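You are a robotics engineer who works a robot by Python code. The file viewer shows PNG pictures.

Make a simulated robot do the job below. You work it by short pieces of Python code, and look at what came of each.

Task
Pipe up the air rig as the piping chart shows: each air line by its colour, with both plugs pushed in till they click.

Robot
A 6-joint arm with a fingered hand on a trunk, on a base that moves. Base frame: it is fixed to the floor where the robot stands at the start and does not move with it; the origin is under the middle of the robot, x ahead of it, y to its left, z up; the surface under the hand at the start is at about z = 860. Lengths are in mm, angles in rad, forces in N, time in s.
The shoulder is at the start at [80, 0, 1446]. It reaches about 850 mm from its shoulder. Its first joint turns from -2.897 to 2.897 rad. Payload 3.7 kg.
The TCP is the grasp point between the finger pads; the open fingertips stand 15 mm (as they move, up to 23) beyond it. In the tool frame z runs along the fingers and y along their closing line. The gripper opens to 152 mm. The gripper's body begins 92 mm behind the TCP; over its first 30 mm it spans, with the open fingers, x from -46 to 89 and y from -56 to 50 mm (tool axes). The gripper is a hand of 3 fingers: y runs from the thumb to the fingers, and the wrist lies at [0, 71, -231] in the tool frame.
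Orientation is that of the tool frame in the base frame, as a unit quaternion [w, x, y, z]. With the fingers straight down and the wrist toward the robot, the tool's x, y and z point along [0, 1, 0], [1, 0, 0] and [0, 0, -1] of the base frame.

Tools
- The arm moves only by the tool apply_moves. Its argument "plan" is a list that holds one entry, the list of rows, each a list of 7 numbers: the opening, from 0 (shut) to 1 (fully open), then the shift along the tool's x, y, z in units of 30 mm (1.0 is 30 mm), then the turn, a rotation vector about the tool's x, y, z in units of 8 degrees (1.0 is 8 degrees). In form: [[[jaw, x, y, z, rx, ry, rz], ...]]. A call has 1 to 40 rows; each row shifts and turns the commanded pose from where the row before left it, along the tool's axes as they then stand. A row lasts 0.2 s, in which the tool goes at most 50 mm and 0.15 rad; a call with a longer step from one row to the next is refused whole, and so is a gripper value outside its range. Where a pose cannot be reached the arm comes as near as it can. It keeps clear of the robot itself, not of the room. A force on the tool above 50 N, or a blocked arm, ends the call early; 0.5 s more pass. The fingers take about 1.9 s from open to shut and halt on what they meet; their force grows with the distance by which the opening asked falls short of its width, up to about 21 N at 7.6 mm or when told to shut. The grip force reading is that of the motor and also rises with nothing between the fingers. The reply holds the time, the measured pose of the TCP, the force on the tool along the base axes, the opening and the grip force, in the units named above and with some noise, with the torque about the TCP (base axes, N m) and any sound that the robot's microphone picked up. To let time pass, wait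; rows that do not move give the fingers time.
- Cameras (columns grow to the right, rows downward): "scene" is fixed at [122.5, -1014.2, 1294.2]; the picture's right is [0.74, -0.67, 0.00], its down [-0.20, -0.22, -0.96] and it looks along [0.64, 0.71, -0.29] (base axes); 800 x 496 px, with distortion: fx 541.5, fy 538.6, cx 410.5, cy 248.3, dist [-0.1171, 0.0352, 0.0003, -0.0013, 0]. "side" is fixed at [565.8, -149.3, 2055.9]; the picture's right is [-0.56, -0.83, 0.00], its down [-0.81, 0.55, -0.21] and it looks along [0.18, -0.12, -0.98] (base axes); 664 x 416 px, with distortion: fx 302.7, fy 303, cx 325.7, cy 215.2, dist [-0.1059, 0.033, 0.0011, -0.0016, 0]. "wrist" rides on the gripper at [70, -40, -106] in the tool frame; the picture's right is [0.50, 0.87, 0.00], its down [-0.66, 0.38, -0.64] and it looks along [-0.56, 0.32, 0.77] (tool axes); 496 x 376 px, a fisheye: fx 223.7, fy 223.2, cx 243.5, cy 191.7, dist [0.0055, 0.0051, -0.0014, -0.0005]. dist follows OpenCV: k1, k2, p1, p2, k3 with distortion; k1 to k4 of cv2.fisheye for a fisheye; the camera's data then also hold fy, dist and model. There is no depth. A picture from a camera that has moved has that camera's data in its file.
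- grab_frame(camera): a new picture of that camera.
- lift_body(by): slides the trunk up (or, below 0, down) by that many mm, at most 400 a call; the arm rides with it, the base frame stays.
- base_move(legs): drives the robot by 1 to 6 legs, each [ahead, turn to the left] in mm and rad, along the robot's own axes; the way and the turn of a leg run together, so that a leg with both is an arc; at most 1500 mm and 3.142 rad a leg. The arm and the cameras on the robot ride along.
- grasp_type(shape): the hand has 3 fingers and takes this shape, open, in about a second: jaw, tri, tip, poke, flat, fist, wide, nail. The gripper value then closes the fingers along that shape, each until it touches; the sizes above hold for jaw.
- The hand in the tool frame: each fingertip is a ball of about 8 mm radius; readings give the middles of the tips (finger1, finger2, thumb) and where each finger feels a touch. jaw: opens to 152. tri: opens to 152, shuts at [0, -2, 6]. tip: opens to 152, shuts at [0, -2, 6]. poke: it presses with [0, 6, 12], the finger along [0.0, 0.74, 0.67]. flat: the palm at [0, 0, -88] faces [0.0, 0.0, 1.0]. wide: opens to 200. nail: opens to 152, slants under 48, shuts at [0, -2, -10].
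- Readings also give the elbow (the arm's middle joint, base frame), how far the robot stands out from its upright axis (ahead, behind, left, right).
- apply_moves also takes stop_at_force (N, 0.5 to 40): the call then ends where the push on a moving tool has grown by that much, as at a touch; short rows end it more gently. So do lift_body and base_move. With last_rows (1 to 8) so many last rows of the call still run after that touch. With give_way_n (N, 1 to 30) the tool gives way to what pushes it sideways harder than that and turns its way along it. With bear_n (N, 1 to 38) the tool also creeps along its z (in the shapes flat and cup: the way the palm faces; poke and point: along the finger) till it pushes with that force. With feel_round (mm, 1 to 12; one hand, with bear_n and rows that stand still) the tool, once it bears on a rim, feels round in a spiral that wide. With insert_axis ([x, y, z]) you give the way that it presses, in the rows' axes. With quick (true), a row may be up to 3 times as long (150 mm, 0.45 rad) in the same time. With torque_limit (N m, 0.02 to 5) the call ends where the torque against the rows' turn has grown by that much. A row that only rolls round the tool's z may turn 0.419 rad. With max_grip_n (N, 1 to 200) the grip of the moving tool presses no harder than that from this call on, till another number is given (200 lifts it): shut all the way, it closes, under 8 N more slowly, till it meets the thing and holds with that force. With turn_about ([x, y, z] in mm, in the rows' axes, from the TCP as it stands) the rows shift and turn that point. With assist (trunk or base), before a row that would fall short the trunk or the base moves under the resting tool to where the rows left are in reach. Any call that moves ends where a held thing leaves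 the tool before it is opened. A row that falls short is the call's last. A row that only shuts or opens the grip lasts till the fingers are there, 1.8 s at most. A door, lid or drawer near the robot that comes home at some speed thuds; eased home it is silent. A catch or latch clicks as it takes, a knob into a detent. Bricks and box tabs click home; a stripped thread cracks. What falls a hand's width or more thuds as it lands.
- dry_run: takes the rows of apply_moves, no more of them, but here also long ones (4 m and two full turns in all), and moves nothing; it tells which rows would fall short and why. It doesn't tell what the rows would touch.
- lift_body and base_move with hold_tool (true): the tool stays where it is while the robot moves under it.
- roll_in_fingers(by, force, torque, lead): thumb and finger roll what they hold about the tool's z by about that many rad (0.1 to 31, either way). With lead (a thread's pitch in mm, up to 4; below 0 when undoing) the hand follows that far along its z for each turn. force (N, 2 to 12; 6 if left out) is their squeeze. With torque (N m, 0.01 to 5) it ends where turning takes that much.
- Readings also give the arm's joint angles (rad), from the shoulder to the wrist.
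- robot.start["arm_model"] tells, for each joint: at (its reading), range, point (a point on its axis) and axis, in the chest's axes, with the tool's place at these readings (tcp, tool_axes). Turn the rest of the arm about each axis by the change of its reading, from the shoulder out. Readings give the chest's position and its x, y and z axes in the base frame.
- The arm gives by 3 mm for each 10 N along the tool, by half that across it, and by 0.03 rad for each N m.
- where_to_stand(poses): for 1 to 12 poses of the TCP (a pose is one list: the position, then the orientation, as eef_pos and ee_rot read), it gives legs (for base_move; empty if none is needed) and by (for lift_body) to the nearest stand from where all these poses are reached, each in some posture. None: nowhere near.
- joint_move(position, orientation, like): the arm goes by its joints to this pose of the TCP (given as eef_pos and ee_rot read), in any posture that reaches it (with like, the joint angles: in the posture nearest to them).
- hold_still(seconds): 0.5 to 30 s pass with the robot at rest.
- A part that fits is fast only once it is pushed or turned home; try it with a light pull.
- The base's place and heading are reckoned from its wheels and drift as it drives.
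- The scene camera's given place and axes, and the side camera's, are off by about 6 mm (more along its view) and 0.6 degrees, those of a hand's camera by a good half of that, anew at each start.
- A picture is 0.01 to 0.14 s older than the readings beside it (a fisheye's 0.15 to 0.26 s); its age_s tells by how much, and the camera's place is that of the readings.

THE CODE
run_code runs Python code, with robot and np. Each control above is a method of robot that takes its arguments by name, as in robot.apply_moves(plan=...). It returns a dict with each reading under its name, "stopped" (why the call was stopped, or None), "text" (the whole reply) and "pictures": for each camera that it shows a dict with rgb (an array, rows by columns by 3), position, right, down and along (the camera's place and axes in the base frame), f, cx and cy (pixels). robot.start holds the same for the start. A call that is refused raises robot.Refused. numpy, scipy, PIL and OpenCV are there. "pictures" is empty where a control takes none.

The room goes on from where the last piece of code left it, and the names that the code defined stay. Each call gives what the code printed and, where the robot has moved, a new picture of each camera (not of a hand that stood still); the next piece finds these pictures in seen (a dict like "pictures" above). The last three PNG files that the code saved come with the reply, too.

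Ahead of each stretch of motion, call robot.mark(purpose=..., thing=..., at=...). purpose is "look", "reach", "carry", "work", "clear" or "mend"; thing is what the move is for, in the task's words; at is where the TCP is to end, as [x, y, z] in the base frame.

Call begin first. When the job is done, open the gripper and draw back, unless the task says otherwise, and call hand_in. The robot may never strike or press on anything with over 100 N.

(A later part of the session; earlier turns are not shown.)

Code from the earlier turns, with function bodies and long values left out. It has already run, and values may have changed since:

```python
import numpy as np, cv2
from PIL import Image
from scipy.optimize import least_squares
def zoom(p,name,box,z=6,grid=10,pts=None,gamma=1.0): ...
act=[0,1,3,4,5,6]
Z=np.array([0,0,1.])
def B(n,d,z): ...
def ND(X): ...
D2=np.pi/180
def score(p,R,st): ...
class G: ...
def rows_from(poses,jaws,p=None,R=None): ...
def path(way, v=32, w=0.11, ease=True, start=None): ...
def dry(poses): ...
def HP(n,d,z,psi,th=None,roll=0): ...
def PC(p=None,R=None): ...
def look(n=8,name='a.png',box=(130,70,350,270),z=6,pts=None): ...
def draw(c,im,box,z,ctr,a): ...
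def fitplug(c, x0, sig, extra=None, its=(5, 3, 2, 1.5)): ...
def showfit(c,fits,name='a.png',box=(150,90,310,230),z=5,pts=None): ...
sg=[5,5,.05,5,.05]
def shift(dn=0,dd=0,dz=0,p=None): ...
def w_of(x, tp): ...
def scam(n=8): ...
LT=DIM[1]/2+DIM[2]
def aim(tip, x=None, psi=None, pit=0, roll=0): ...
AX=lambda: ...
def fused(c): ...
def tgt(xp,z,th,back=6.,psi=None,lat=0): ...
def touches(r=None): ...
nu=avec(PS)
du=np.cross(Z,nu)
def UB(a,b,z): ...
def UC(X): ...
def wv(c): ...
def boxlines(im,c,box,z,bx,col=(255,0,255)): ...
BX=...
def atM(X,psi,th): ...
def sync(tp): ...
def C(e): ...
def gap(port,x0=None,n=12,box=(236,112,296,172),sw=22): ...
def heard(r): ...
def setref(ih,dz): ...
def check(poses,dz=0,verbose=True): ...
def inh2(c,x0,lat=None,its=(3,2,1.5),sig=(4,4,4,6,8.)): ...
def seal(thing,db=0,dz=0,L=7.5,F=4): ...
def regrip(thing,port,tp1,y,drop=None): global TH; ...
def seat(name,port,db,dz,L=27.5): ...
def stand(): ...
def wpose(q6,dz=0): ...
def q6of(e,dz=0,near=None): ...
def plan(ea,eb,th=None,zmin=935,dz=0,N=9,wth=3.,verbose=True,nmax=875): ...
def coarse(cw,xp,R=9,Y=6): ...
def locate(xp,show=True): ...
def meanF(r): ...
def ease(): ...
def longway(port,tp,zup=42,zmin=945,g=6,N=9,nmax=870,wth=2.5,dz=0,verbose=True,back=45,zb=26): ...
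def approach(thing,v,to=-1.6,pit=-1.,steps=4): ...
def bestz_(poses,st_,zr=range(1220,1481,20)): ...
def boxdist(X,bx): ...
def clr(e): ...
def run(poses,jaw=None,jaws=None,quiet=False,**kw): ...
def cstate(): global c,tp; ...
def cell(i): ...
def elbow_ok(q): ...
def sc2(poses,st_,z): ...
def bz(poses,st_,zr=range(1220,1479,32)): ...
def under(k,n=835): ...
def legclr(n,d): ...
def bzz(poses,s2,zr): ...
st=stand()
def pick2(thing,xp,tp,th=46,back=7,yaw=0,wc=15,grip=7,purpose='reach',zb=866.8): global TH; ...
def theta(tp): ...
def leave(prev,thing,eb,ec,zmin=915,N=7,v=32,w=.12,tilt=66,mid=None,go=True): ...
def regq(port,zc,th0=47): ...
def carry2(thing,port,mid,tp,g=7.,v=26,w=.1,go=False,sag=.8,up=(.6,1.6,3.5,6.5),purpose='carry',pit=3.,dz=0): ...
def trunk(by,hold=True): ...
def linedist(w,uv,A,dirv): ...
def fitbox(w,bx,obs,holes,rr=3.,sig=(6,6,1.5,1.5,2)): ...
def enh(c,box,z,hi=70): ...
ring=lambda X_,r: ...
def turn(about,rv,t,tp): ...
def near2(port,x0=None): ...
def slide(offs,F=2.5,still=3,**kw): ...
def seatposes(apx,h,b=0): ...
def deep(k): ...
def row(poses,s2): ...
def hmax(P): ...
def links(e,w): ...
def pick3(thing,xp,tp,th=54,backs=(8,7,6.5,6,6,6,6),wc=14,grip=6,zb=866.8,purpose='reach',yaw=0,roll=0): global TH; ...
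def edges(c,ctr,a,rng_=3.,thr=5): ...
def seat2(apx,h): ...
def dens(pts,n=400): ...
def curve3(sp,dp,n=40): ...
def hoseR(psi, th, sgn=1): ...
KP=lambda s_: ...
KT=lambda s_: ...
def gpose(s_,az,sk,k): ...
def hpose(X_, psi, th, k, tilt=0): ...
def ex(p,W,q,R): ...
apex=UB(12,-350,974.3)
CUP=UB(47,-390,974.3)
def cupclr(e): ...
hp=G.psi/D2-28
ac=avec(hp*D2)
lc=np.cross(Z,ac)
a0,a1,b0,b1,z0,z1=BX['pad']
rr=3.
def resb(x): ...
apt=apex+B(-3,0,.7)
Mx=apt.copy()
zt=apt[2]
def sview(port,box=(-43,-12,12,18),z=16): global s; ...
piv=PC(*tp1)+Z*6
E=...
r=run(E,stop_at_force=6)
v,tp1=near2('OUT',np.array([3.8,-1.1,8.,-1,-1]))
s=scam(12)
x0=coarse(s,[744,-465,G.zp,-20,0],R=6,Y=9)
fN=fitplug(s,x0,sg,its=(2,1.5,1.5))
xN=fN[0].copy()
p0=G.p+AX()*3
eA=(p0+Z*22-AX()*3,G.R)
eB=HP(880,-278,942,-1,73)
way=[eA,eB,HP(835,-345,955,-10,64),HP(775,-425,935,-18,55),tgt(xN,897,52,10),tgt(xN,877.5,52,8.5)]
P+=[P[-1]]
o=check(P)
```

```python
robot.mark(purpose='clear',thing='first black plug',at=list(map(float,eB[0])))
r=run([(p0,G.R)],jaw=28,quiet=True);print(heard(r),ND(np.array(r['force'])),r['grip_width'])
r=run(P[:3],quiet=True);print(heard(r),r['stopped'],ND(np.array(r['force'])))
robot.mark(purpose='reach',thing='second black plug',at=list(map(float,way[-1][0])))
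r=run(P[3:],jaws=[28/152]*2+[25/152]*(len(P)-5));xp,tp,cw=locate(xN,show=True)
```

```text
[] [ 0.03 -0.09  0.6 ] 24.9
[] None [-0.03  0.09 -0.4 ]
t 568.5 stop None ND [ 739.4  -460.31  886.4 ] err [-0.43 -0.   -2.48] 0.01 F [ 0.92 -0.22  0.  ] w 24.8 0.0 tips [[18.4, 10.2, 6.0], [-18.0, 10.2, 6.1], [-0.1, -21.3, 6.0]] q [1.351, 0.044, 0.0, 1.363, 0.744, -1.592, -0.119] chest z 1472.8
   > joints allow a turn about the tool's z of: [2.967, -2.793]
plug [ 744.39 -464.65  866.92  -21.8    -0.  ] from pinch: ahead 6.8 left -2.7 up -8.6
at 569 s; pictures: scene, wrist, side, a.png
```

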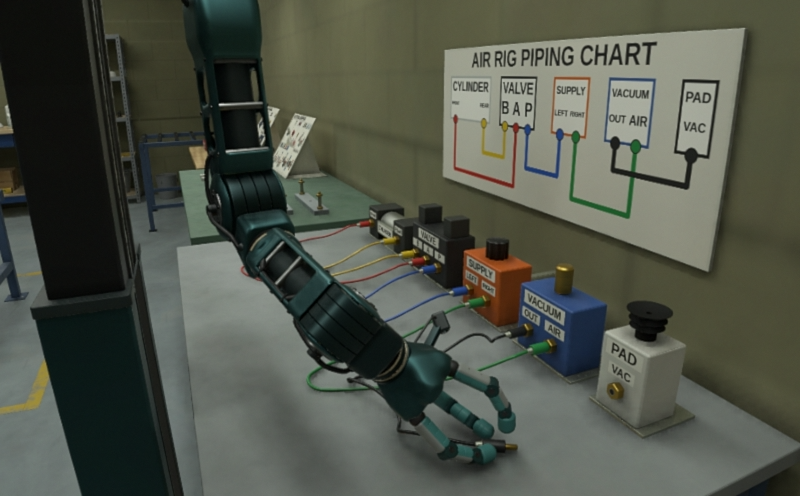

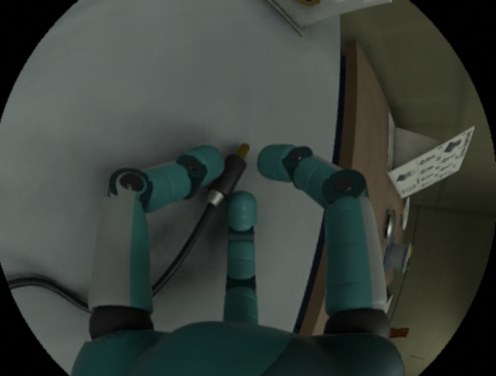

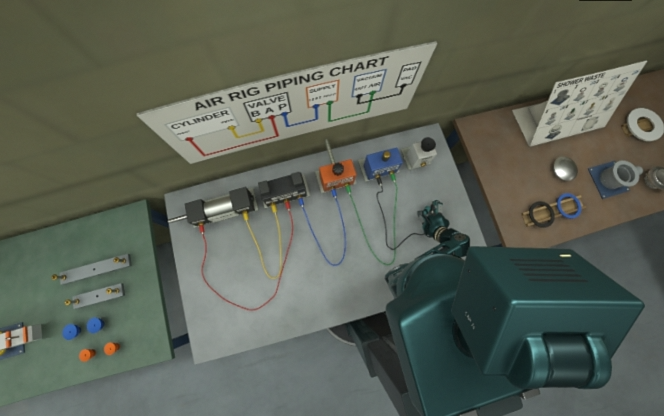

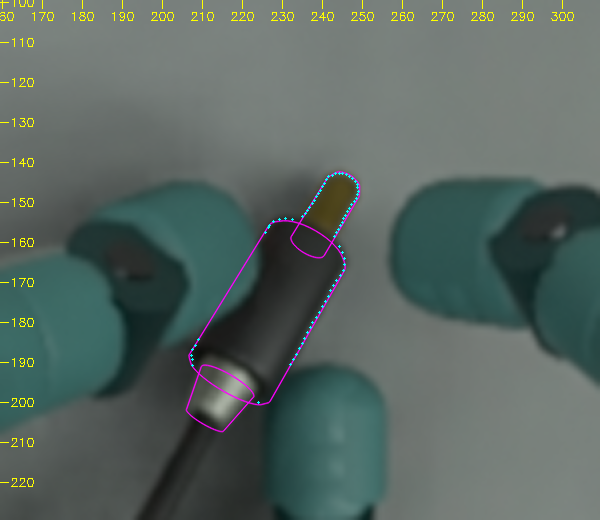

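```python
ih,tp=pick3('second black plug',xp,tp,th=51,backs=(7,6.7,6.5,6.5,6.5,6.5,6.5),wc=14,grip=6,zb=867.0);print(touches())
```

```text
stop None ['mean force: [-0.35, 0.31, 3.81]'] w 19.0 6.0 r [ 9.8 15.9 16. ] [2.3 4.9 5.1] q [1.367, 0.129, 0.0, 1.232, 0.691, -1.663, -0.264]
ref [ 738.1  -460.75  867.26] in hand [ 8.42 -1.53  0.88 -2.99 -5.6 ] +- [0.7  0.31 0.52 0.88 1.27] -> axis z 868.16 pitch -5.4 tips [[9.4, -0.7, 17.5], [0.2, -13.7, 2.1], [0.5, 14.0, 2.1]] touch [[9.5, -0.1, 8.8], [1.1, -9.8, -1.4], [1.6, 8.4, -0.8]]
[array([ 9.46, -0.09,  8.82]), array([ 1.06, -9.79, -1.39]), array([ 1.56,  8.44, -0.78])]
at 571 s; pictures: scene, wrist, side, a.png
```

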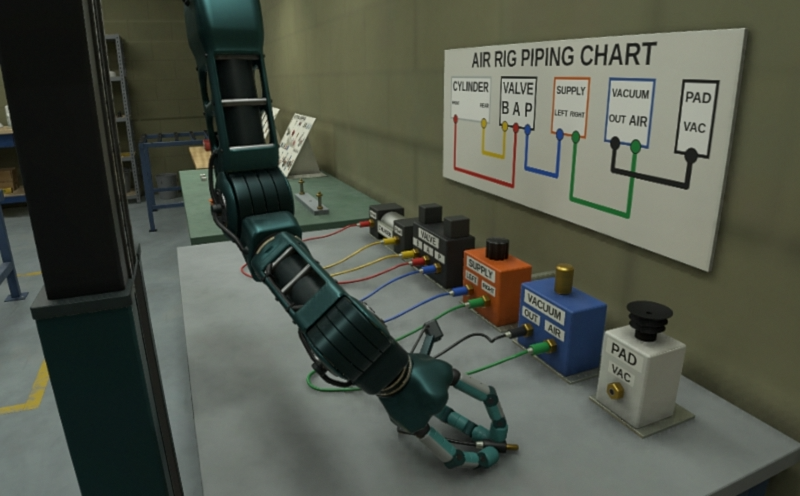

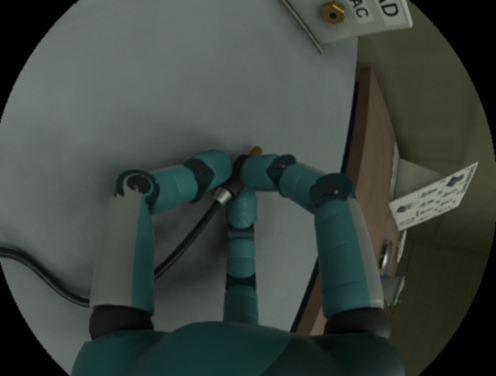

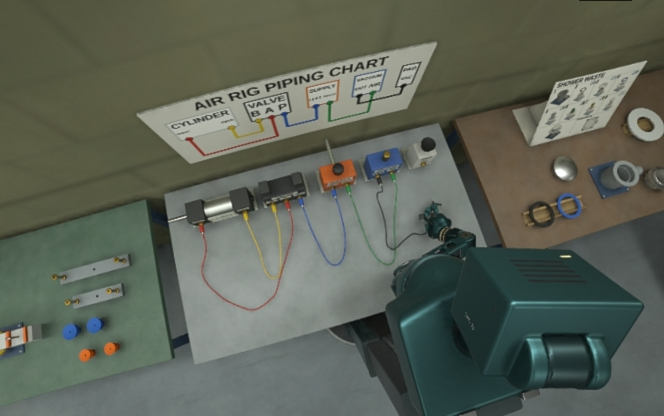

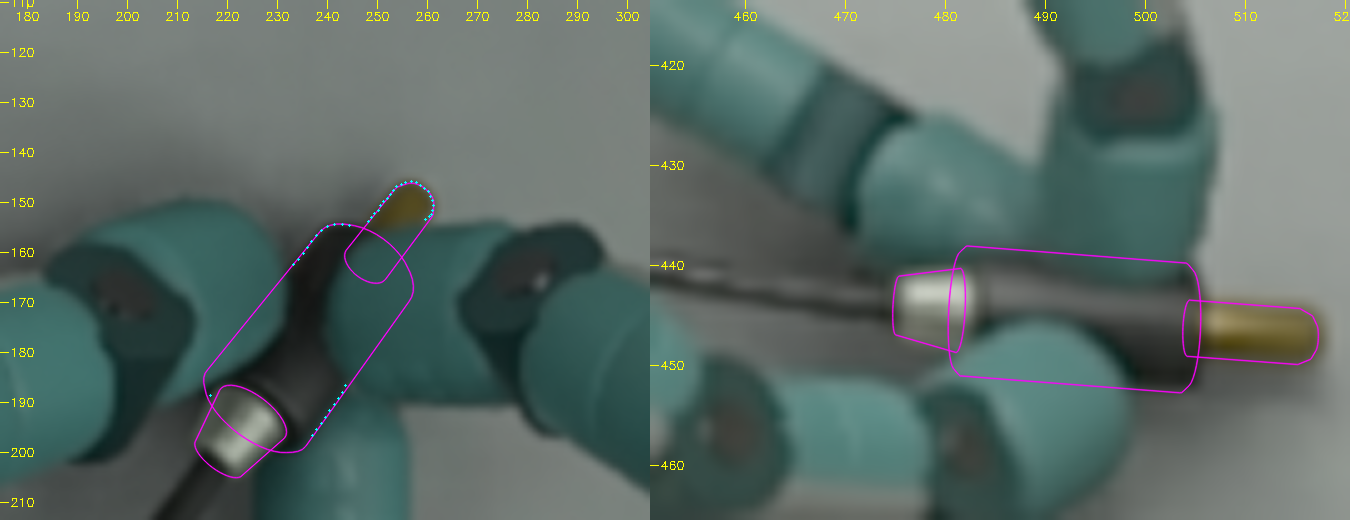

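```python
sync(tp);G.off=G.off+Z*1.0
P0=[shift(0,0,z) for z in(.7,1.6,3,5,8)]
eh=atM(Mx-ac*16-lc*1.5+Z*(zt+17),hp,50)
way=[HP(746,-459,895,-22,51),HP(800,-440,945,-25,51),HP(865,-420,982,-27,50.5),eh]
P=P0+path([C(e) for e in way],v=21,w=.08,start=P0[-1]);P+=[P[-1]];o=check(P);d_=robot.dry_run(plan=[rows_from(P,[G.jaw]*len(P))])['text'];print(d_.split('\n')[0])
if 'every row is in reach' in d_:
  robot.mark(purpose='carry',thing='second black plug, to seat it in the fingers',at=list(map(float,eh[0])))
  r=run(P[:5]);c=look(10,name=None);cc,f,t_=inh2(c,G.ih,its=(3,2,1.5),sig=(2.,2,3,3,5.));print(f[0],touches(),t_.round(1).tolist())
  ok=f[0][2]>-3 and abs(f[0][4])<12 and r['grip_force']>2
  if ok:
    G.ih=f[0];r=run(P[5:]);G.ih=G.ih+[0,0,0,1,5];G.ih=cstate();G.ih=cstate();print(touches())
    s=scam(10);ct,ax=w_of(G.ih,tp);bx=np.array((570,295,665,350));im=zoom(s,None,bx,11,gamma=.8);draw(s,im,bx,11,ct+apex-apt,ax);Image.fromarray(im).save('c.png')
  else: showfit(cc,[f],'b.png',(190,130,290,215),7)
```

```text
rows 20 min margin 0.24 min elbow z 1135.0 min q4 1.25 max dq 0.08 end [ 0.84  0.21  1.62  0.71 -1.62  0.52]
every row is in reach
t 572.8 stop None ND [ 738.88 -464.16  886.4 ] err [-0.95 -2.42 -1.93] 0.012 F [-0.85  0.03 -0.6 ] w 18.3 3.1 tips [[10.5, 5.6, 4.0], [-15.2, 9.0, 5.8], [0.0, -16.7, 5.7]] q [1.368, 0.124, 0.0, 1.272, 0.691, -1.689, -0.241] chest z 1472.9
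   > touch: [-, [-10.4, 2.8, 5.9], [-2.8, -10.9, 5.0]]
   > joints allow a turn about the tool's z of: [3.142, -2.618]
[ 8.61 -1.7  -0.25 -3.16 -5.99] [None, array([ 1.27, -7.62,  1.73]), array([0.4 , 8.04, 2.09])] [[12.1, 0.4, 18.1], [0.5, -15.4, 1.0], [0.6, 14.5, 1.3]]
t 576.1 stop None ND [ 914.02 -432.95 1003.8 ] err [-1.28 -1.77 -1.48] 0.003 F [-0.51 -0.06 -0.6 ] w 18.0 3.0 tips [[10.5, 5.6, 4.0], [-15.2, 9.0, 5.8], [0.2, -16.7, 5.0]] q [0.843, 0.22, 0.0, 1.606, 0.714, -1.614, 0.517] chest z 1473.0
   > touch: [-, [-11.6, 3.2, 6.3], [-4.1, -11.0, 5.7]]
   > joints allow a turn about the tool's z of: [2.269, -3.665]
[ 8.83 -1.4   0.92 -0.91  2.34] tips mid-apex: along -14.7 left -3.1 up 18.3 plug z 993.2 pitch 1.1 [[12.1, 0.4, 18.1], [0.5, -15.4, 1.0], [0.2, 14.6, 1.9]]
[ 8.64 -1.34  0.96 -0.56  3.06] tips mid-apex: along -14.7 left -3.1 up 18.3 plug z 993.3 pitch 1.8 [[12.1, 0.4, 18.1], [0.5, -15.4, 1.0], [0.2, 14.6, 1.9]]
[None, array([ 1.05, -8.57,  0.82]), array([0.21, 7.48, 0.73])]
at 576 s; pictures: scene, wrist, side, b.png, c.png
```

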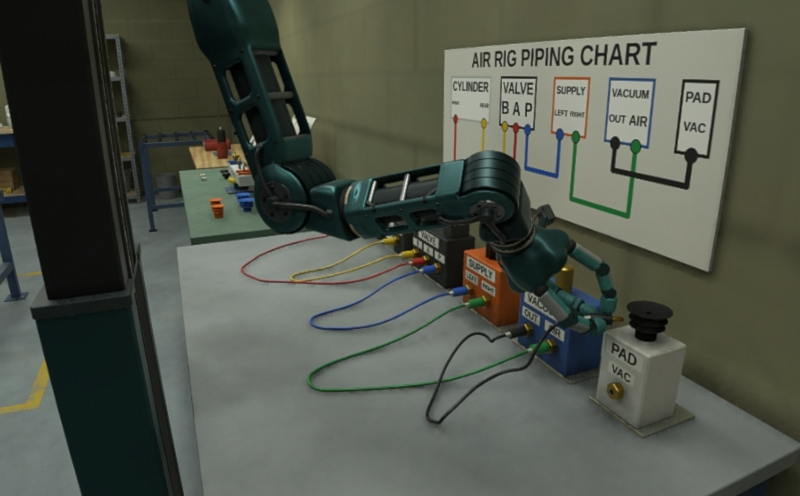

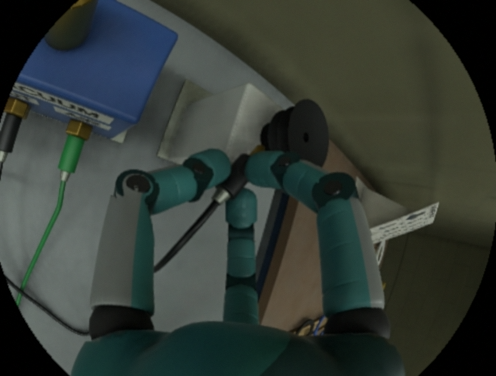

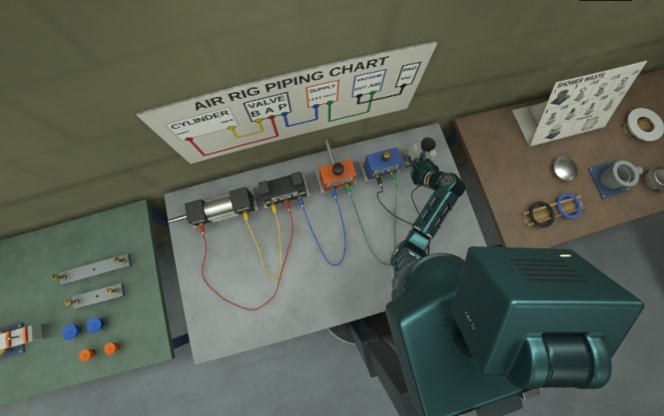

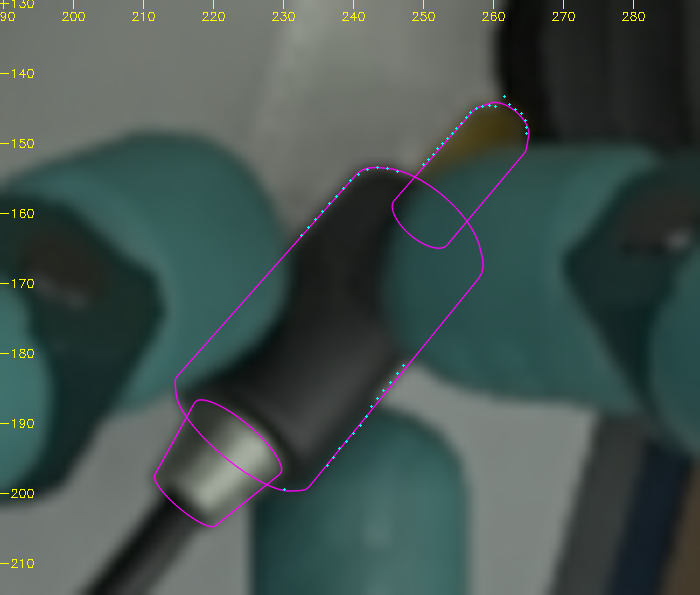

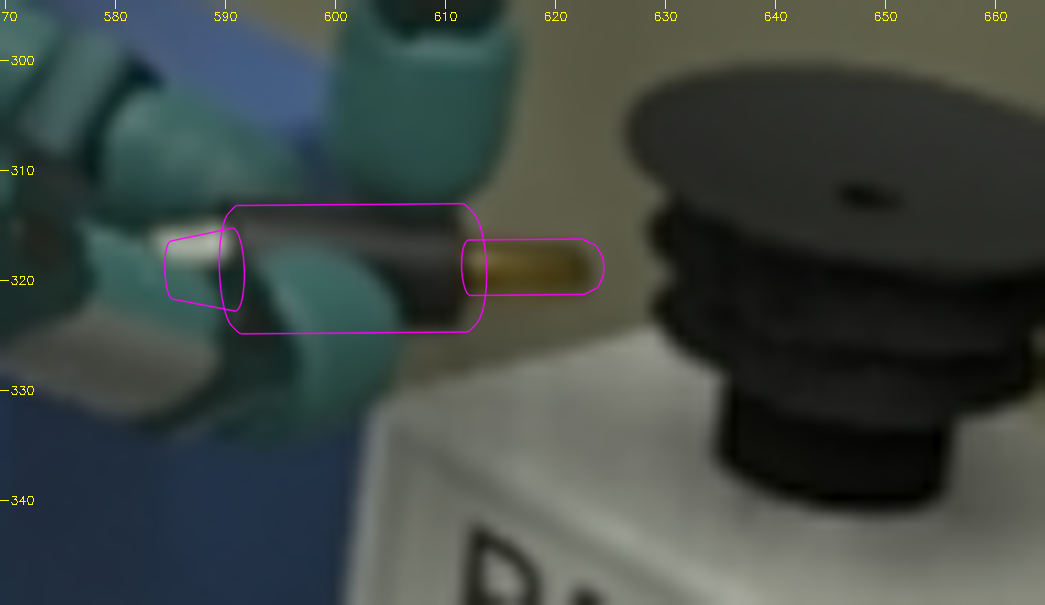

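```python
c=look(24,name=None);w=wv(c);g=w['rgbf'].mean(-1)
def ed(x,y0,y1,sgn):
    p=cv2.GaussianBlur(g.astype(np.float32),(3,1),0)[y0:y1,x];d=np.diff(p)*sgn;j=d.argmax();k=np.clip(d-.4*d[j],0,None)*(np.abs(np.arange(len(d))-j)<2);return (x,round(float(y0+.5+k@np.arange(len(d))/k.sum()),1))
def rid(y,x0,x1):
    p=g[y-2:y+3,x0:x1].mean(0);j=p.argmax();return (x0+j,y)
O1=[rid(y,225,250) for y in(100,120,138)];O2=[ed(x,84,106,1) for x in(255,264)];O3=[ed(x,82,102,1) for x in(220,235)];O4=[ed(x,184,196,-1) for x in(262,275)];print(O1,O2,O3,O4)
def resb2(x):
    t=B(*x[:3]);o=[]
    for uv in O1:o.append(linedist(w,uv,UB(a0,b1-rr*.293,z1-rr*.293)+t,nu)/1.5)
    for uv in O2:o.append(abs(linedist(w,uv,UB(a1-rr,b0,z1-rr)+t,du))-rr)
    for uv in O3:o.append(abs(linedist(w,uv,UB(a1-rr,b1-rr,z1)+t,Z))-rr)
    return np.r_[np.array(o)/.5,(x-[0,0,1])/np.array([6,6,.7])]
so=least_squares(resb2,np.zeros(3));print(so.x.round(2),(so.fun*.5).round(1))
box=np.array((150,60,340,210));im=zoom(w,None,box,6,gamma=.9,pts=np.array(O1+O2+O3+O4,float));bx=np.array(BX['pad'],float)+[so.x[0],so.x[0],so.x[1],so.x[1],so.x[2],so.x[2]];boxlines(im,w,box,6,list(bx),(255,255,0));Image.fromarray(im).save('a.png')
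```

```text
[(np.int64(245), 100), (np.int64(239), 120), (np.int64(231), 138)] [(255, 86.8), (264, 93.5)] [(220, 93.5), (235, 87.6)] [(262, 189.5), (275, 190.4)]
[-1.72 -2.04  1.02] [-0.3 -0.4  0.8 -0.   0.2 -0.4  0.2 -0.1 -0.2  0. ]
at 576 s; pictures: a.png
```

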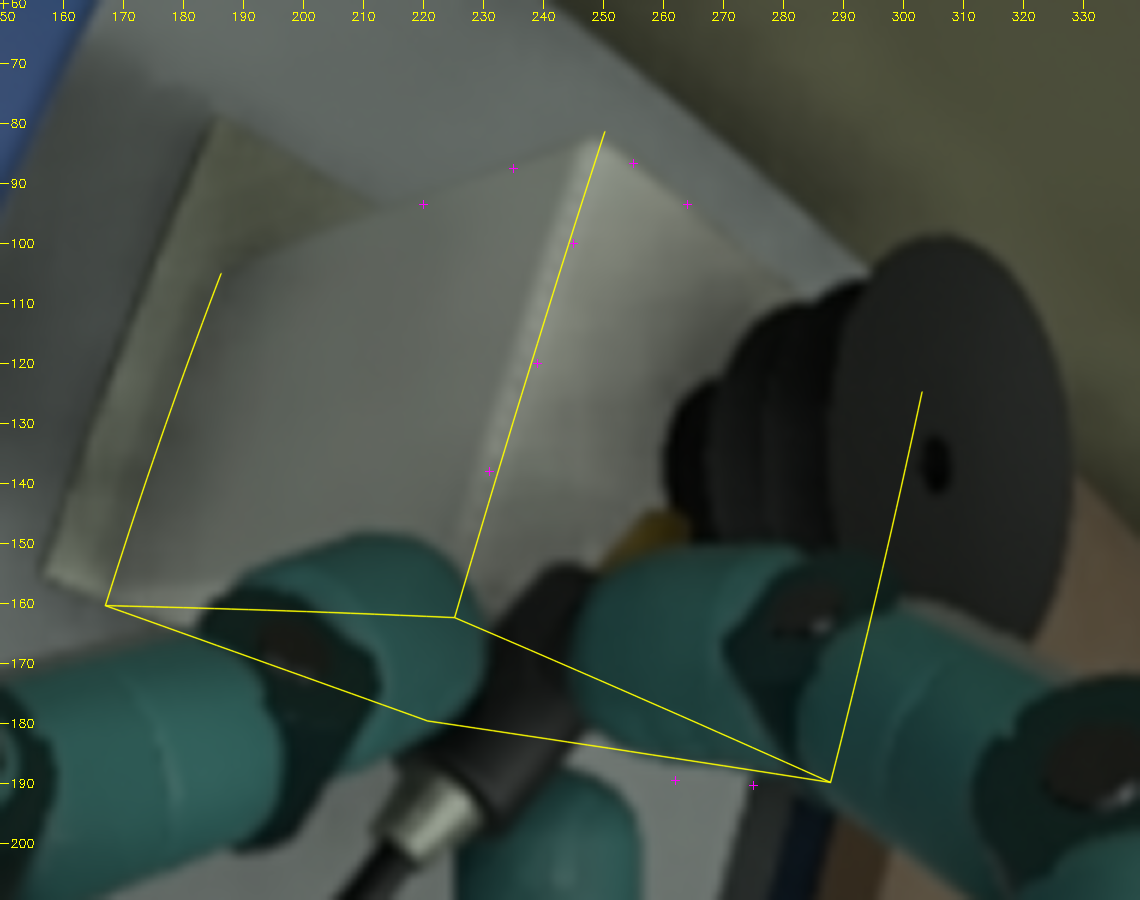

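```python
O1=[(243,100),(236.5,120),(231,138)];so=least_squares(resb2,np.zeros(3));print(so.x.round(2),(so.fun*.5).round(1))
apt=apex+B(so.x[0]+.2,so.x[1],.6);Mx=apt.copy();Mx[2]=0;zt=apt[2];tp=fused(c);sync(tp)
E=[C(atM(Mx+ac*b+lc*l+Z*(zt+z),hp,t)) for b,l,z,t in((-13,-2.2,15,50),(-10.5,-2.2,12,49.5),(-7.5,-2.2,10,49.2),(-4.5,-2.2,9,49),(-2.5,-2.2,8.2,49),(-1.8,-2.2,7.4,49),(-1.8,-2.2,7.2,49),(-1.8,-2.2,7.2,49))]
o=check(E)
robot.mark(purpose='work',thing='seat the second black plug deeper in the fingers',at=list(map(float,atM(Mx+Z*(zt-1),hp,74)[0])))
r=run(E,max_grip_n=4);G.ih=cstate();print(touches())
s=scam(10);zoom(s,'c.png',(585,295,665,350),11,gamma=.8);
```

```text
[-2.07 -1.25  1.01] [ 0.3  0.4  0.4  0.3  0.4 -0.7 -0.1 -0.2 -0.1  0. ]
rows 8 min margin 0.41 min elbow z 1148.0 min q4 1.52 max dq 0.02 end [ 0.82  0.26  1.52  0.7  -1.57  0.51]
t 578.2 stop None ND [ 927.41 -439.07  991.5 ] err [-0.99 -1.36 -2.6 ] 0.01 F [0.41 0.66 1.  ] w 18.7 2.8 tips [[10.5, 5.6, 4.0], [-15.2, 9.0, 5.8], [0.2, -16.7, 5.0]] q [0.829, 0.258, 0.0, 1.511, 0.712, -1.566, 0.504] chest z 1472.9
   > touch: [[7.6, 4.5, 11.3], [-11.0, 3.5, 5.8], [-3.6, -11.2, 4.4]]
   > joints allow a turn about the tool's z of: [3.491, -5.061]
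[ 8.64 -1.24  1.53  0.11  4.67] tips mid-apex: along -2.6 left -2.4 up 6.5 plug z 981.9 pitch 2.9 [[12.1, 0.4, 18.1], [0.5, -15.4, 1.0], [0.2, 14.6, 1.9]]
[array([15.81, -0.1 , 11.11]), array([ 1.09, -8.53,  1.66]), array([-0.59,  7.9 ,  1.81])]
at 578 s; pictures: scene, wrist, side, b.png, c.png
```

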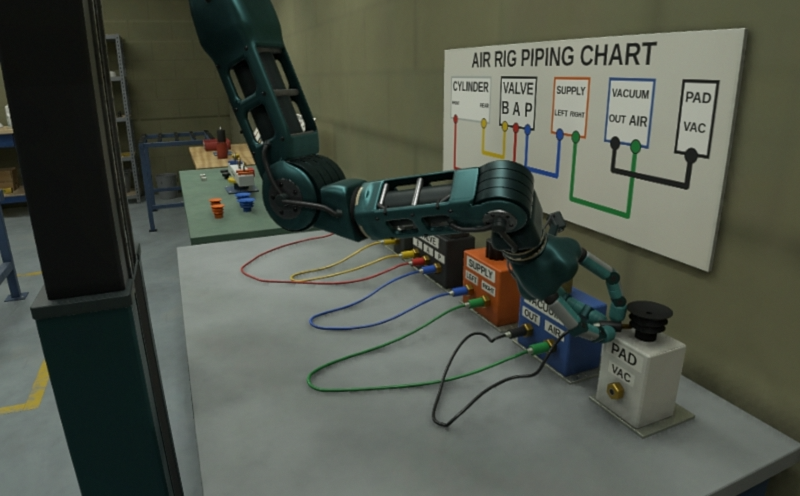

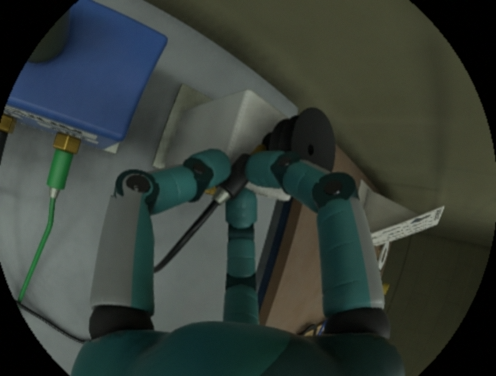

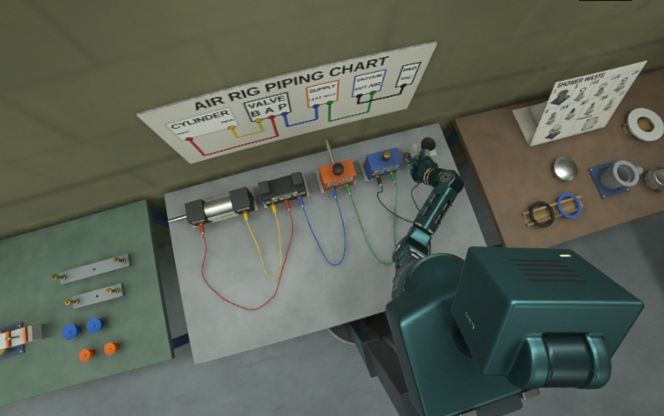

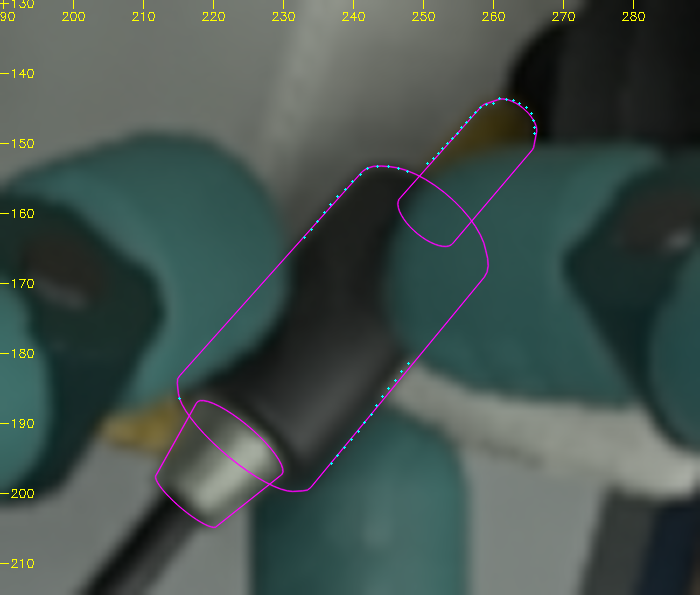

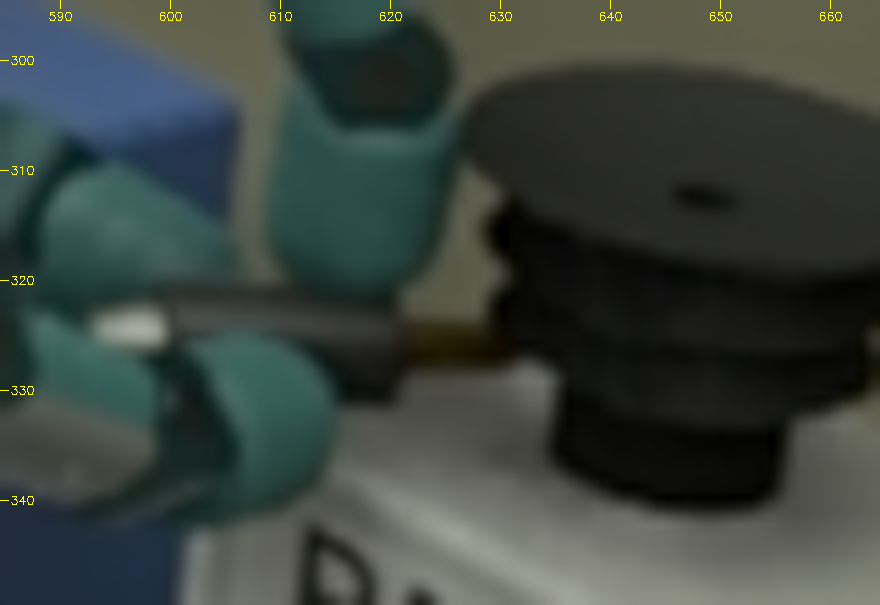

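```python
sync(tp)
E=[C(atM(Mx+ac*b+lc*l+Z*(zt+z),hp,t)) for b,l,z,t in((-2.4,-2.4,5.2,50),(-2.2,-2.4,3.9,52),(-2,-2.4,2.6,54.5),(-1.8,-2.4,1.4,57.5),(-1.8,-2.4,.3,61),(-1.8,-2.4,-.7,64.5),(-1.8,-2.4,-1.6,68),(-1.8,-2.4,-2.3,71.5),(-1.8,-2.4,-2.8,74))];E+=[E[-1]]*3
o=check(E);d_=robot.dry_run(plan=[rows_from(E,[0]*len(E))])['text'];print(d_.split('\n')[0])
if 'every row is in reach' in d_:
    r=run(E,max_grip_n=2.5)
    TH=74*D2;G.ih=np.array([7,-1,9.5,0,6.]);G.ih=cstate();G.ih=cstate();print(touches())
    s=scam(10);zoom(s,'c.png',(585,295,665,350),11,gamma=.8);
```

```text
rows 12 min margin 0.45 min elbow z 1137.0 min q4 1.41 max dq 0.09 end [ 0.89  0.09  1.41  0.99 -1.15 -0.05]
every row is in reach
t 580.7 stop None ND [ 925.33 -436.91  983.1 ] err [ 0.22 -0.96 -1.35] 0.01 F [-0.35 -0.22  2.1 ] w 18.7 2.8 tips [[13.6, 8.1, 7.0], [-13.5, 7.3, 5.3], [0.1, -16.3, 6.7]] q [0.89, 0.093, 0.0, 1.401, 0.997, -1.147, -0.042] chest z 1473.0
   > mean force: [0.57, -0.48, 2.14]
   > touch: [[9.0, 5.0, 8.2], [-6.8, 3.8, 2.7], -]
   > joints allow a turn about the tool's z of: [2.094, -3.665]
[ 7.1  -0.8  10.22  1.22  4.66] tips mid-apex: along -1.2 left -2.4 up -2.3 plug z 981.9 pitch 4.3 [[8.0, -0.2, 24.3], [-0.2, -13.1, 1.8], [1.1, 14.2, 1.4]]
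[ 7.07 -0.79 10.24  1.29  4.67] tips mid-apex: along -1.2 left -2.4 up -2.3 plug z 981.9 pitch 4.3 [[8.0, -0.2, 24.3], [-0.2, -13.1, 1.8], [1.1, 14.2, 1.4]]
[array([ 7.64,  0.17, 18.66]), array([-1.58, -6.69,  6.45]), None]
at 581 s; pictures: scene, wrist, side, b.png, c.png
```

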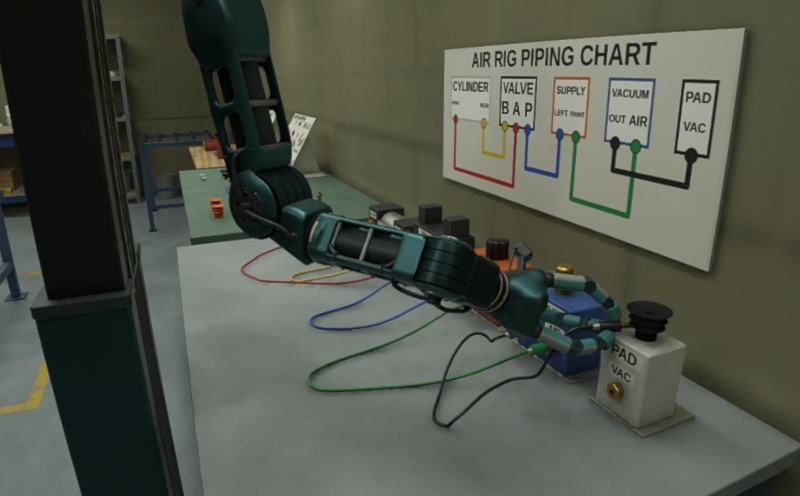

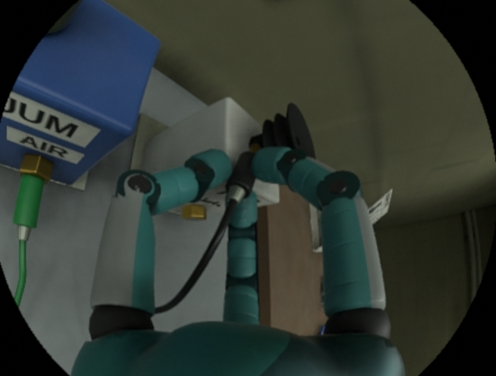

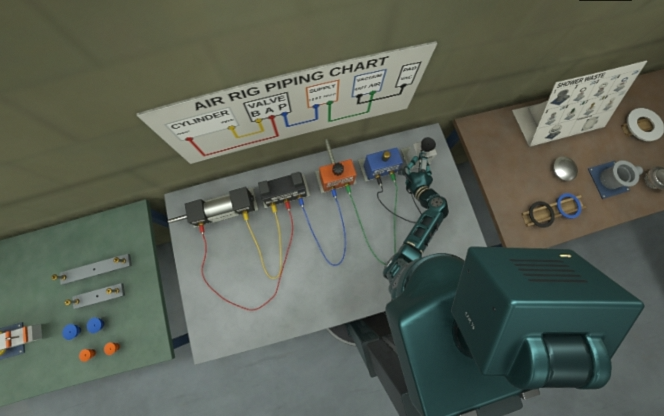

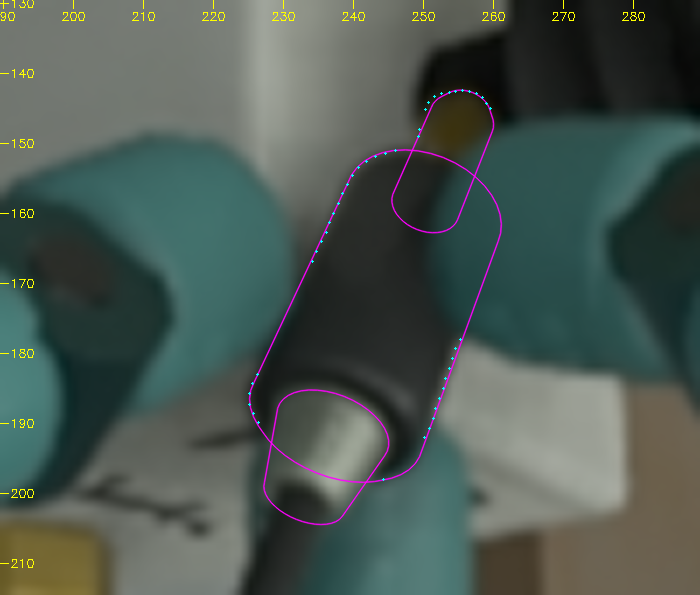

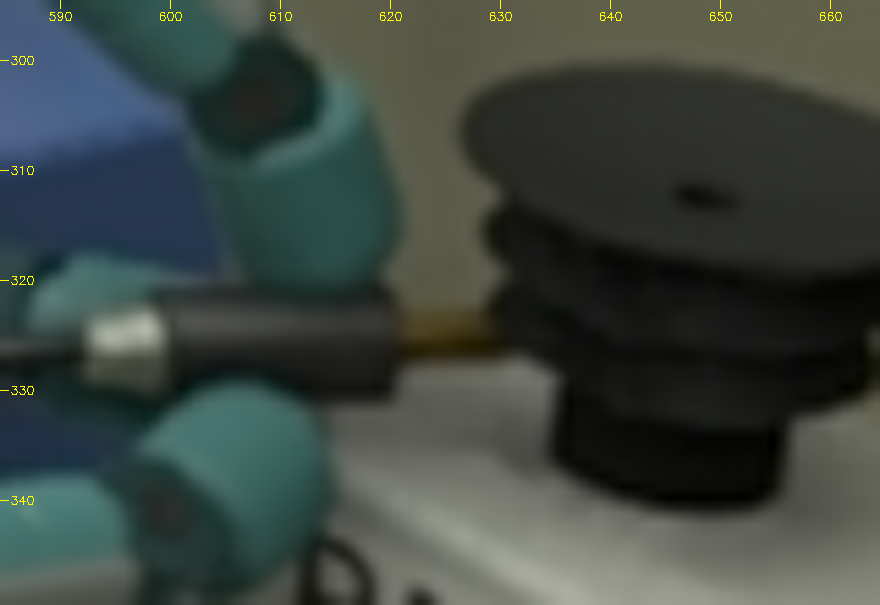

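```python
p0=G.p.copy();E=[(p0+ac*a+Z*z,G.R) for a,z in((-.4,0),(-.8,0),(-1,0),(-1,0),(-1,.2),(-1,.8),(-1.5,1.8),(-3,3),(-6,4.2),(-10,5.5),(-10,5.5))]
r=run(E,jaw=0,max_grip_n=8);G.ih=np.array([6.5,-1,8.8,0,2.]);G.ih=cstate();G.ih=cstate();print(touches())
n_,d_,z_=ND(G.X['VAC'])
for zc in(1400,1390,1380,1370,1360,1345):
    out=[]
    for b,th in((-48,76),(-36,76),(-20,76),(-7,76),(-7,72)):
        m,q=score(*HP(n_+b,d_+1,z_-8,0,th),(*st,zc));out.append(None if q is None else (round(q[3],2),round(q[5],2),round(m,2)))
    print(zc,[tuple(map(float,o_)) if o_ else None for o_ in out],None if q is None else q[act].round(2))
```

```text
t 583.3 stop None ND [ 915.48 -431.94  986.8 ] err [-0.77 -0.63 -3.15] 0.01 F [-0.06  0.51 -0.2 ] w 18.1 5.7 tips [[13.0, 7.9, 4.3], [-11.8, 7.1, 4.8], [-0.1, -15.3, 5.1]] q [0.902, 0.061, 0.0, 1.461, 0.988, -1.173, -0.026] chest z 1472.9
   > touch: [[7.8, 5.2, 6.9], [-7.7, 3.2, 4.4], [0.0, -7.9, 3.9]]
   > joints allow a turn about the tool's z of: [2.094, -3.665]
[ 7.02 -0.62  9.52  2.    2.26] tips mid-apex: along -11.7 left -2.1 up 2.3 plug z 985.9 pitch 1.9 [[5.2, -0.3, 24.5], [-0.3, -12.0, 3.3], [-0.3, 13.2, 2.2]]
[ 7.01 -0.63  9.53  2.1   2.31] tips mid-apex: along -11.7 left -2.1 up 2.3 plug z 985.9 pitch 2.0 [[5.2, -0.3, 24.5], [-0.3, -12.0, 3.3], [-0.3, 13.2, 2.2]]
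[array([ 6.13, -0.6 , 18.12]), array([-0.25, -6.62,  4.94]), array([-0.42,  6.84,  6.15])]
1400 [(0.8, -1.7, 0.24), (0.76, -1.67, 0.21), (0.69, -1.62, 0.17), (0.63, -1.59, 0.13), (0.74, -1.62, 0.21)] [ 1.11  0.53  0.74  0.95 -1.62 -0.59]
1390 [(0.87, -1.73, 0.28), (0.84, -1.7, 0.27), (0.78, -1.66, 0.23), (0.73, -1.63, 0.2), (0.82, -1.66, 0.26)] [ 1.11  0.51  0.82  0.95 -1.66 -0.55]
1380 [(0.94, -1.76, 0.25), (0.91, -1.73, 0.28), (0.86, -1.69, 0.29), (0.82, -1.66, 0.26), (0.9, -1.69, 0.31)] [ 1.11  0.49  0.9   0.95 -1.69 -0.5 ]
1370 [(1.0, -1.79, 0.22), (0.97, -1.76, 0.25), (0.93, -1.72, 0.29), (0.89, -1.69, 0.31), (0.96, -1.72, 0.29)] [ 1.11  0.48  0.96  0.96 -1.72 -0.46]
1360 [(1.06, -1.81, 0.2), (1.03, -1.78, 0.22), (0.99, -1.74, 0.26), (0.95, -1.71, 0.29), (1.02, -1.74, 0.26)] [ 1.11  0.47  1.02  0.97 -1.74 -0.42]
1345 [(1.14, -1.85, 0.16), (1.11, -1.82, 0.19), (1.07, -1.78, 0.23), (1.04, -1.75, 0.26), (1.09, -1.78, 0.23)] [ 1.11  0.45  1.09  0.98 -1.78 -0.37]
at 583 s; pictures: scene, wrist, side, b.png
```

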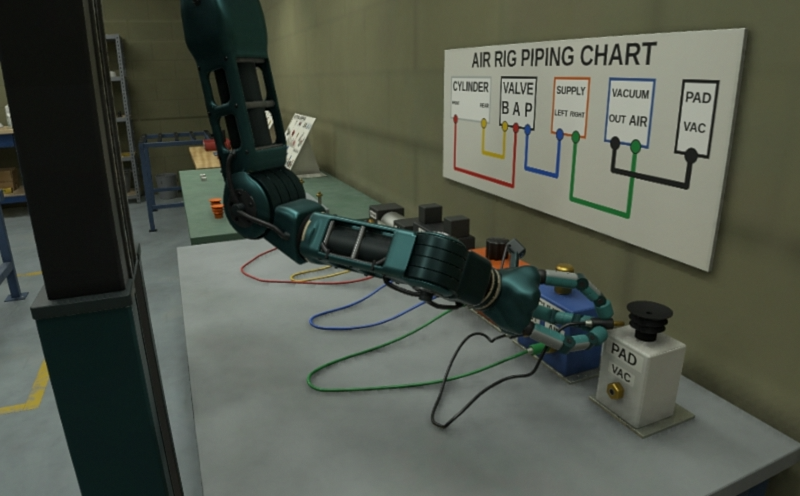

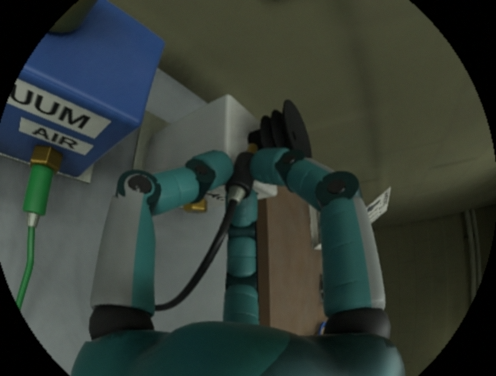

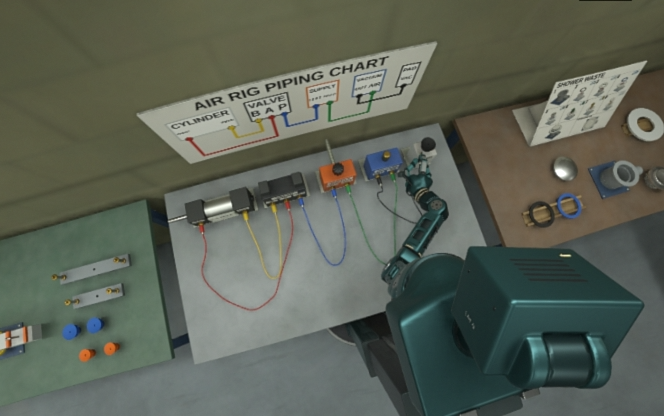

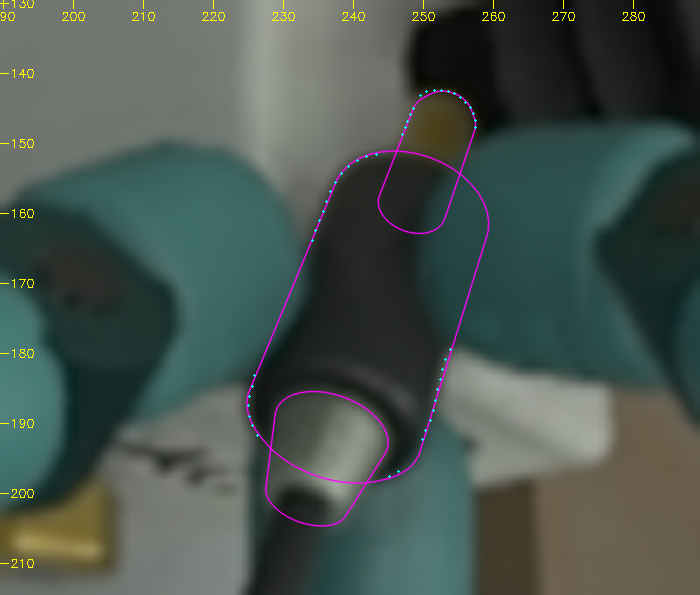

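```python
sync(tp);x=G.ih.copy();x[4]=0;x[1]=-.8;x[3]=1;x[2]=9.2;X=G.X['VAC']+B(-1.5,0,0)
e=aim(X-AX()*11+Z*96,x);mid=[atM(Mx-ac*34-lc*3+Z*(zt+6),hp+3,74),HP(874,-447,985,-13,74),e]
P=path([C(q) for q in mid],v=18,w=.08);P+=[P[-1]];o=check(P);d_=robot.dry_run(plan=[rows_from(P,[0]*len(P))])['text'];print(d_.split('\n')[0])
print([round(float(np.hypot(*(w_of(G.ih,(q[0]-G.off,q[1]))[0]+w_of(G.ih,q)[1]*LT-CUP)[:2]))) for q in P])
if 'every row is in reach' in d_:
    robot.mark(purpose='carry',thing='second black plug to PAD VAC',at=list(map(float,e[0]-Z*96)))
    r=run(P);c=look(8,name=None);tp=fused(c);cc,f,t_=inh2(c,G.ih,its=(2,1.5,1.5),sig=(2.,2,3,3,5.));ct,ax=w_of(f[0],tp);v=UC(ct+ax*LT)-UC(G.X['VAC']);print(f[0],'tip-hole',v);G.ih=f[0]
    if v[0]<-8 and not r['stopped']:
        r=trunk(-float(np.clip(v[2]-1.5,90,100)),hold=False);print(ND(np.array(r['force'])),touches());ih,Xh,tp=gap('VAC',G.ih,n=20,box=(205,115,295,210))
```

```text
rows 10 min margin 0.23 min elbow z 1134.0 min q4 1.02 max dq 0.13 end [ 1.2   0.41  1.02  0.97 -1.78 -0.54]
every row is in reach
[34, 45, 55, 59, 61, 60, 60, 60, 59, 59]
t 585.4 stop None ND [ 867.37 -474.76 1002.6 ] err [-0.59 -1.07 -1.91] 0.008 F [ 0.79 -0.16 -1.2 ] w 18.1 6.0 tips [[13.2, 7.1, 6.0], [-12.8, 6.9, 4.1], [-0.1, -15.3, 5.1]] q [1.204, 0.412, 0.0, 1.004, 0.97, -1.775, -0.541] chest z 1472.9
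   > touch: [[7.8, 4.3, 7.1], [-6.5, 4.2, 4.1], [0.0, -7.8, 4.1]]
   > joints allow a turn about the tool's z of: [1.047, -2.443]
[ 7.34 -1.03  8.9  -0.73 -0.81] tip-hole [-11.65  -0.45  96.66]
trunk None [] 1379.9 1378.6 moved [  0.79   0.79 -94.6 ] fk-meas [ 0.47 -0.7  -1.83] w 17.8 5.4
[-0.44 -0.25 -0.3 ] [array([ 5.29,  0.68, 17.35]), array([-0.87, -6.37,  6.41]), array([-0.42,  7.02,  5.44])]
hole [-1.75 -2.25] 194 Xh-map [-4.2   0.51  0.  ] 
ih [ 7.33 -0.8   8.94  1.22 -0.25] [0.54 0.26 0.3  0.62 0.64] f1 [ 6.82  0.45 23.77] 
tip-hole [-7.57  0.05  0.84] yaw,pitch [ 0.2 -0.1] z of 3 readings [906.2 908.  908. ]
at 587 s; pictures: scene, wrist, side, a.png
```

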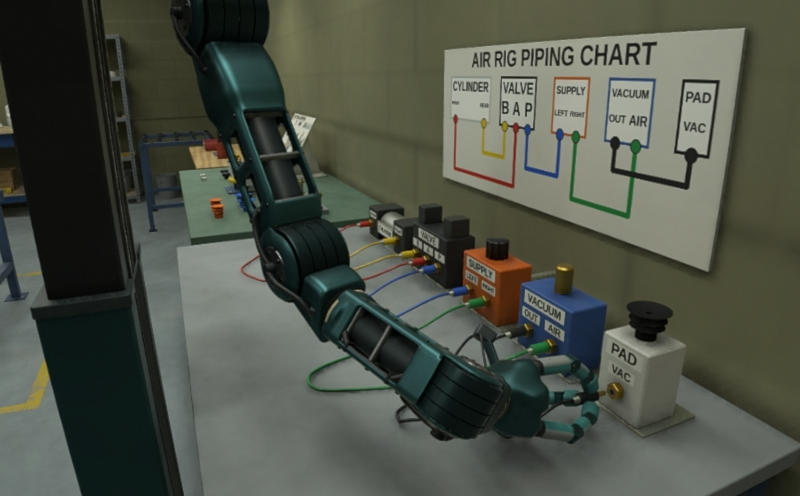

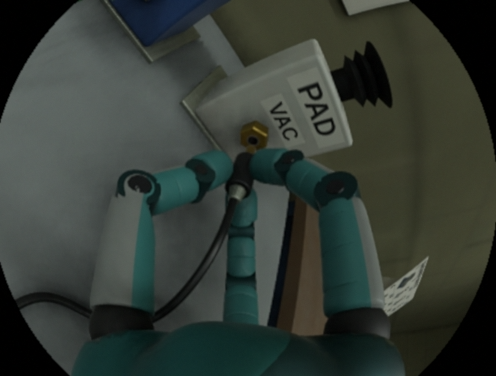

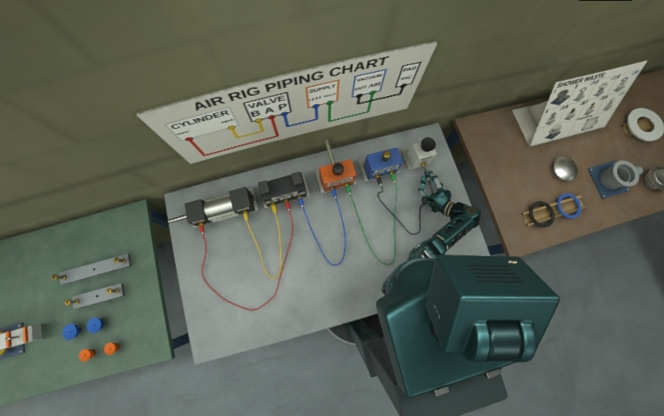

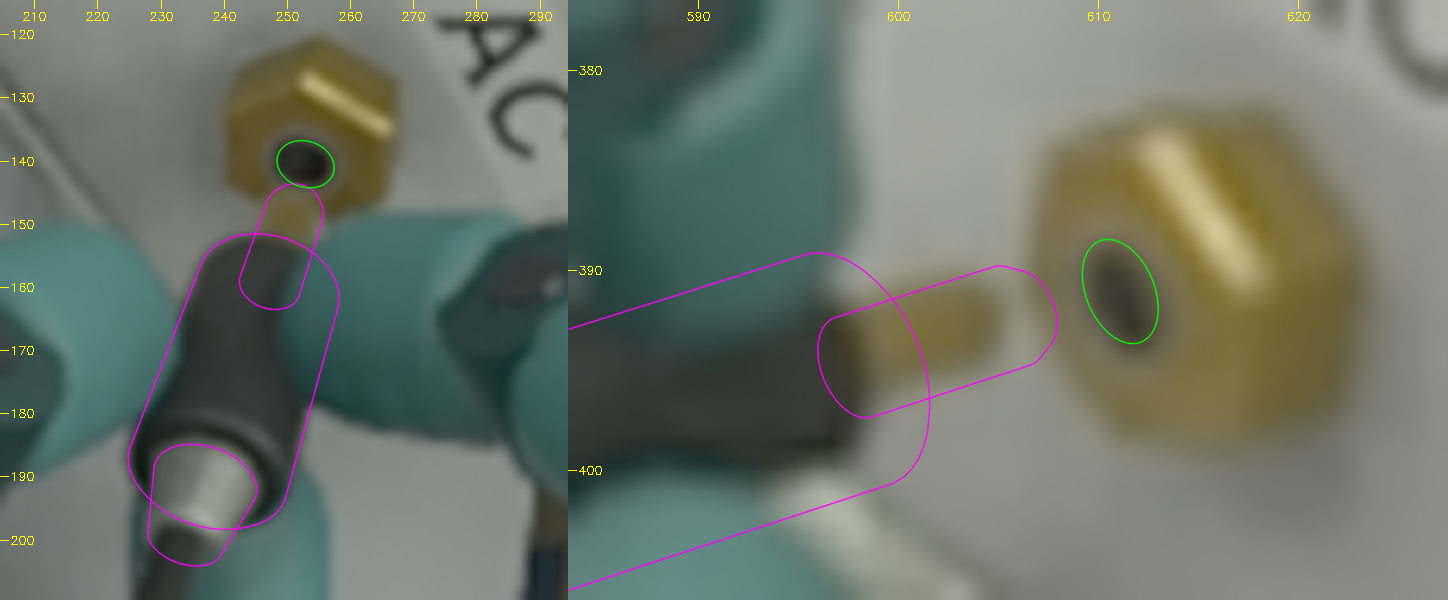

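```python
G.ih=ih;v=setref(ih,1.4)
r=approach('second black plug into PAD VAC',v,to=-3,pit=.5,steps=4)
v,tp1=near2('VAC');print(touches());sview('VAC',box=(-30,-12,14,16),z=20)
```

```text
tip-hole used [-9.8   1.25  2.24]
track 4700 corr [-0.37  0.39 -0.89  0.07  0.01  0.05] rms 0.016 of 0.178
[ 7.12 -0.85  8.94  0.75 -0.81] tip-hole [-0.72  0.28 -2.38] yaw pitch [-0.3 -0.7] ref-hole [-37.86   1.44 -11.  ] theta 74.2 F [-0.73 -0.35 -0.4 ] 5.6
[array([ 6.39,  0.96, 17.94]), array([-0.28, -6.44,  7.36]), array([-0.42,  7.04,  6.51])]
at 589 s; pictures: scene, wrist, side, a.png, b.png
```

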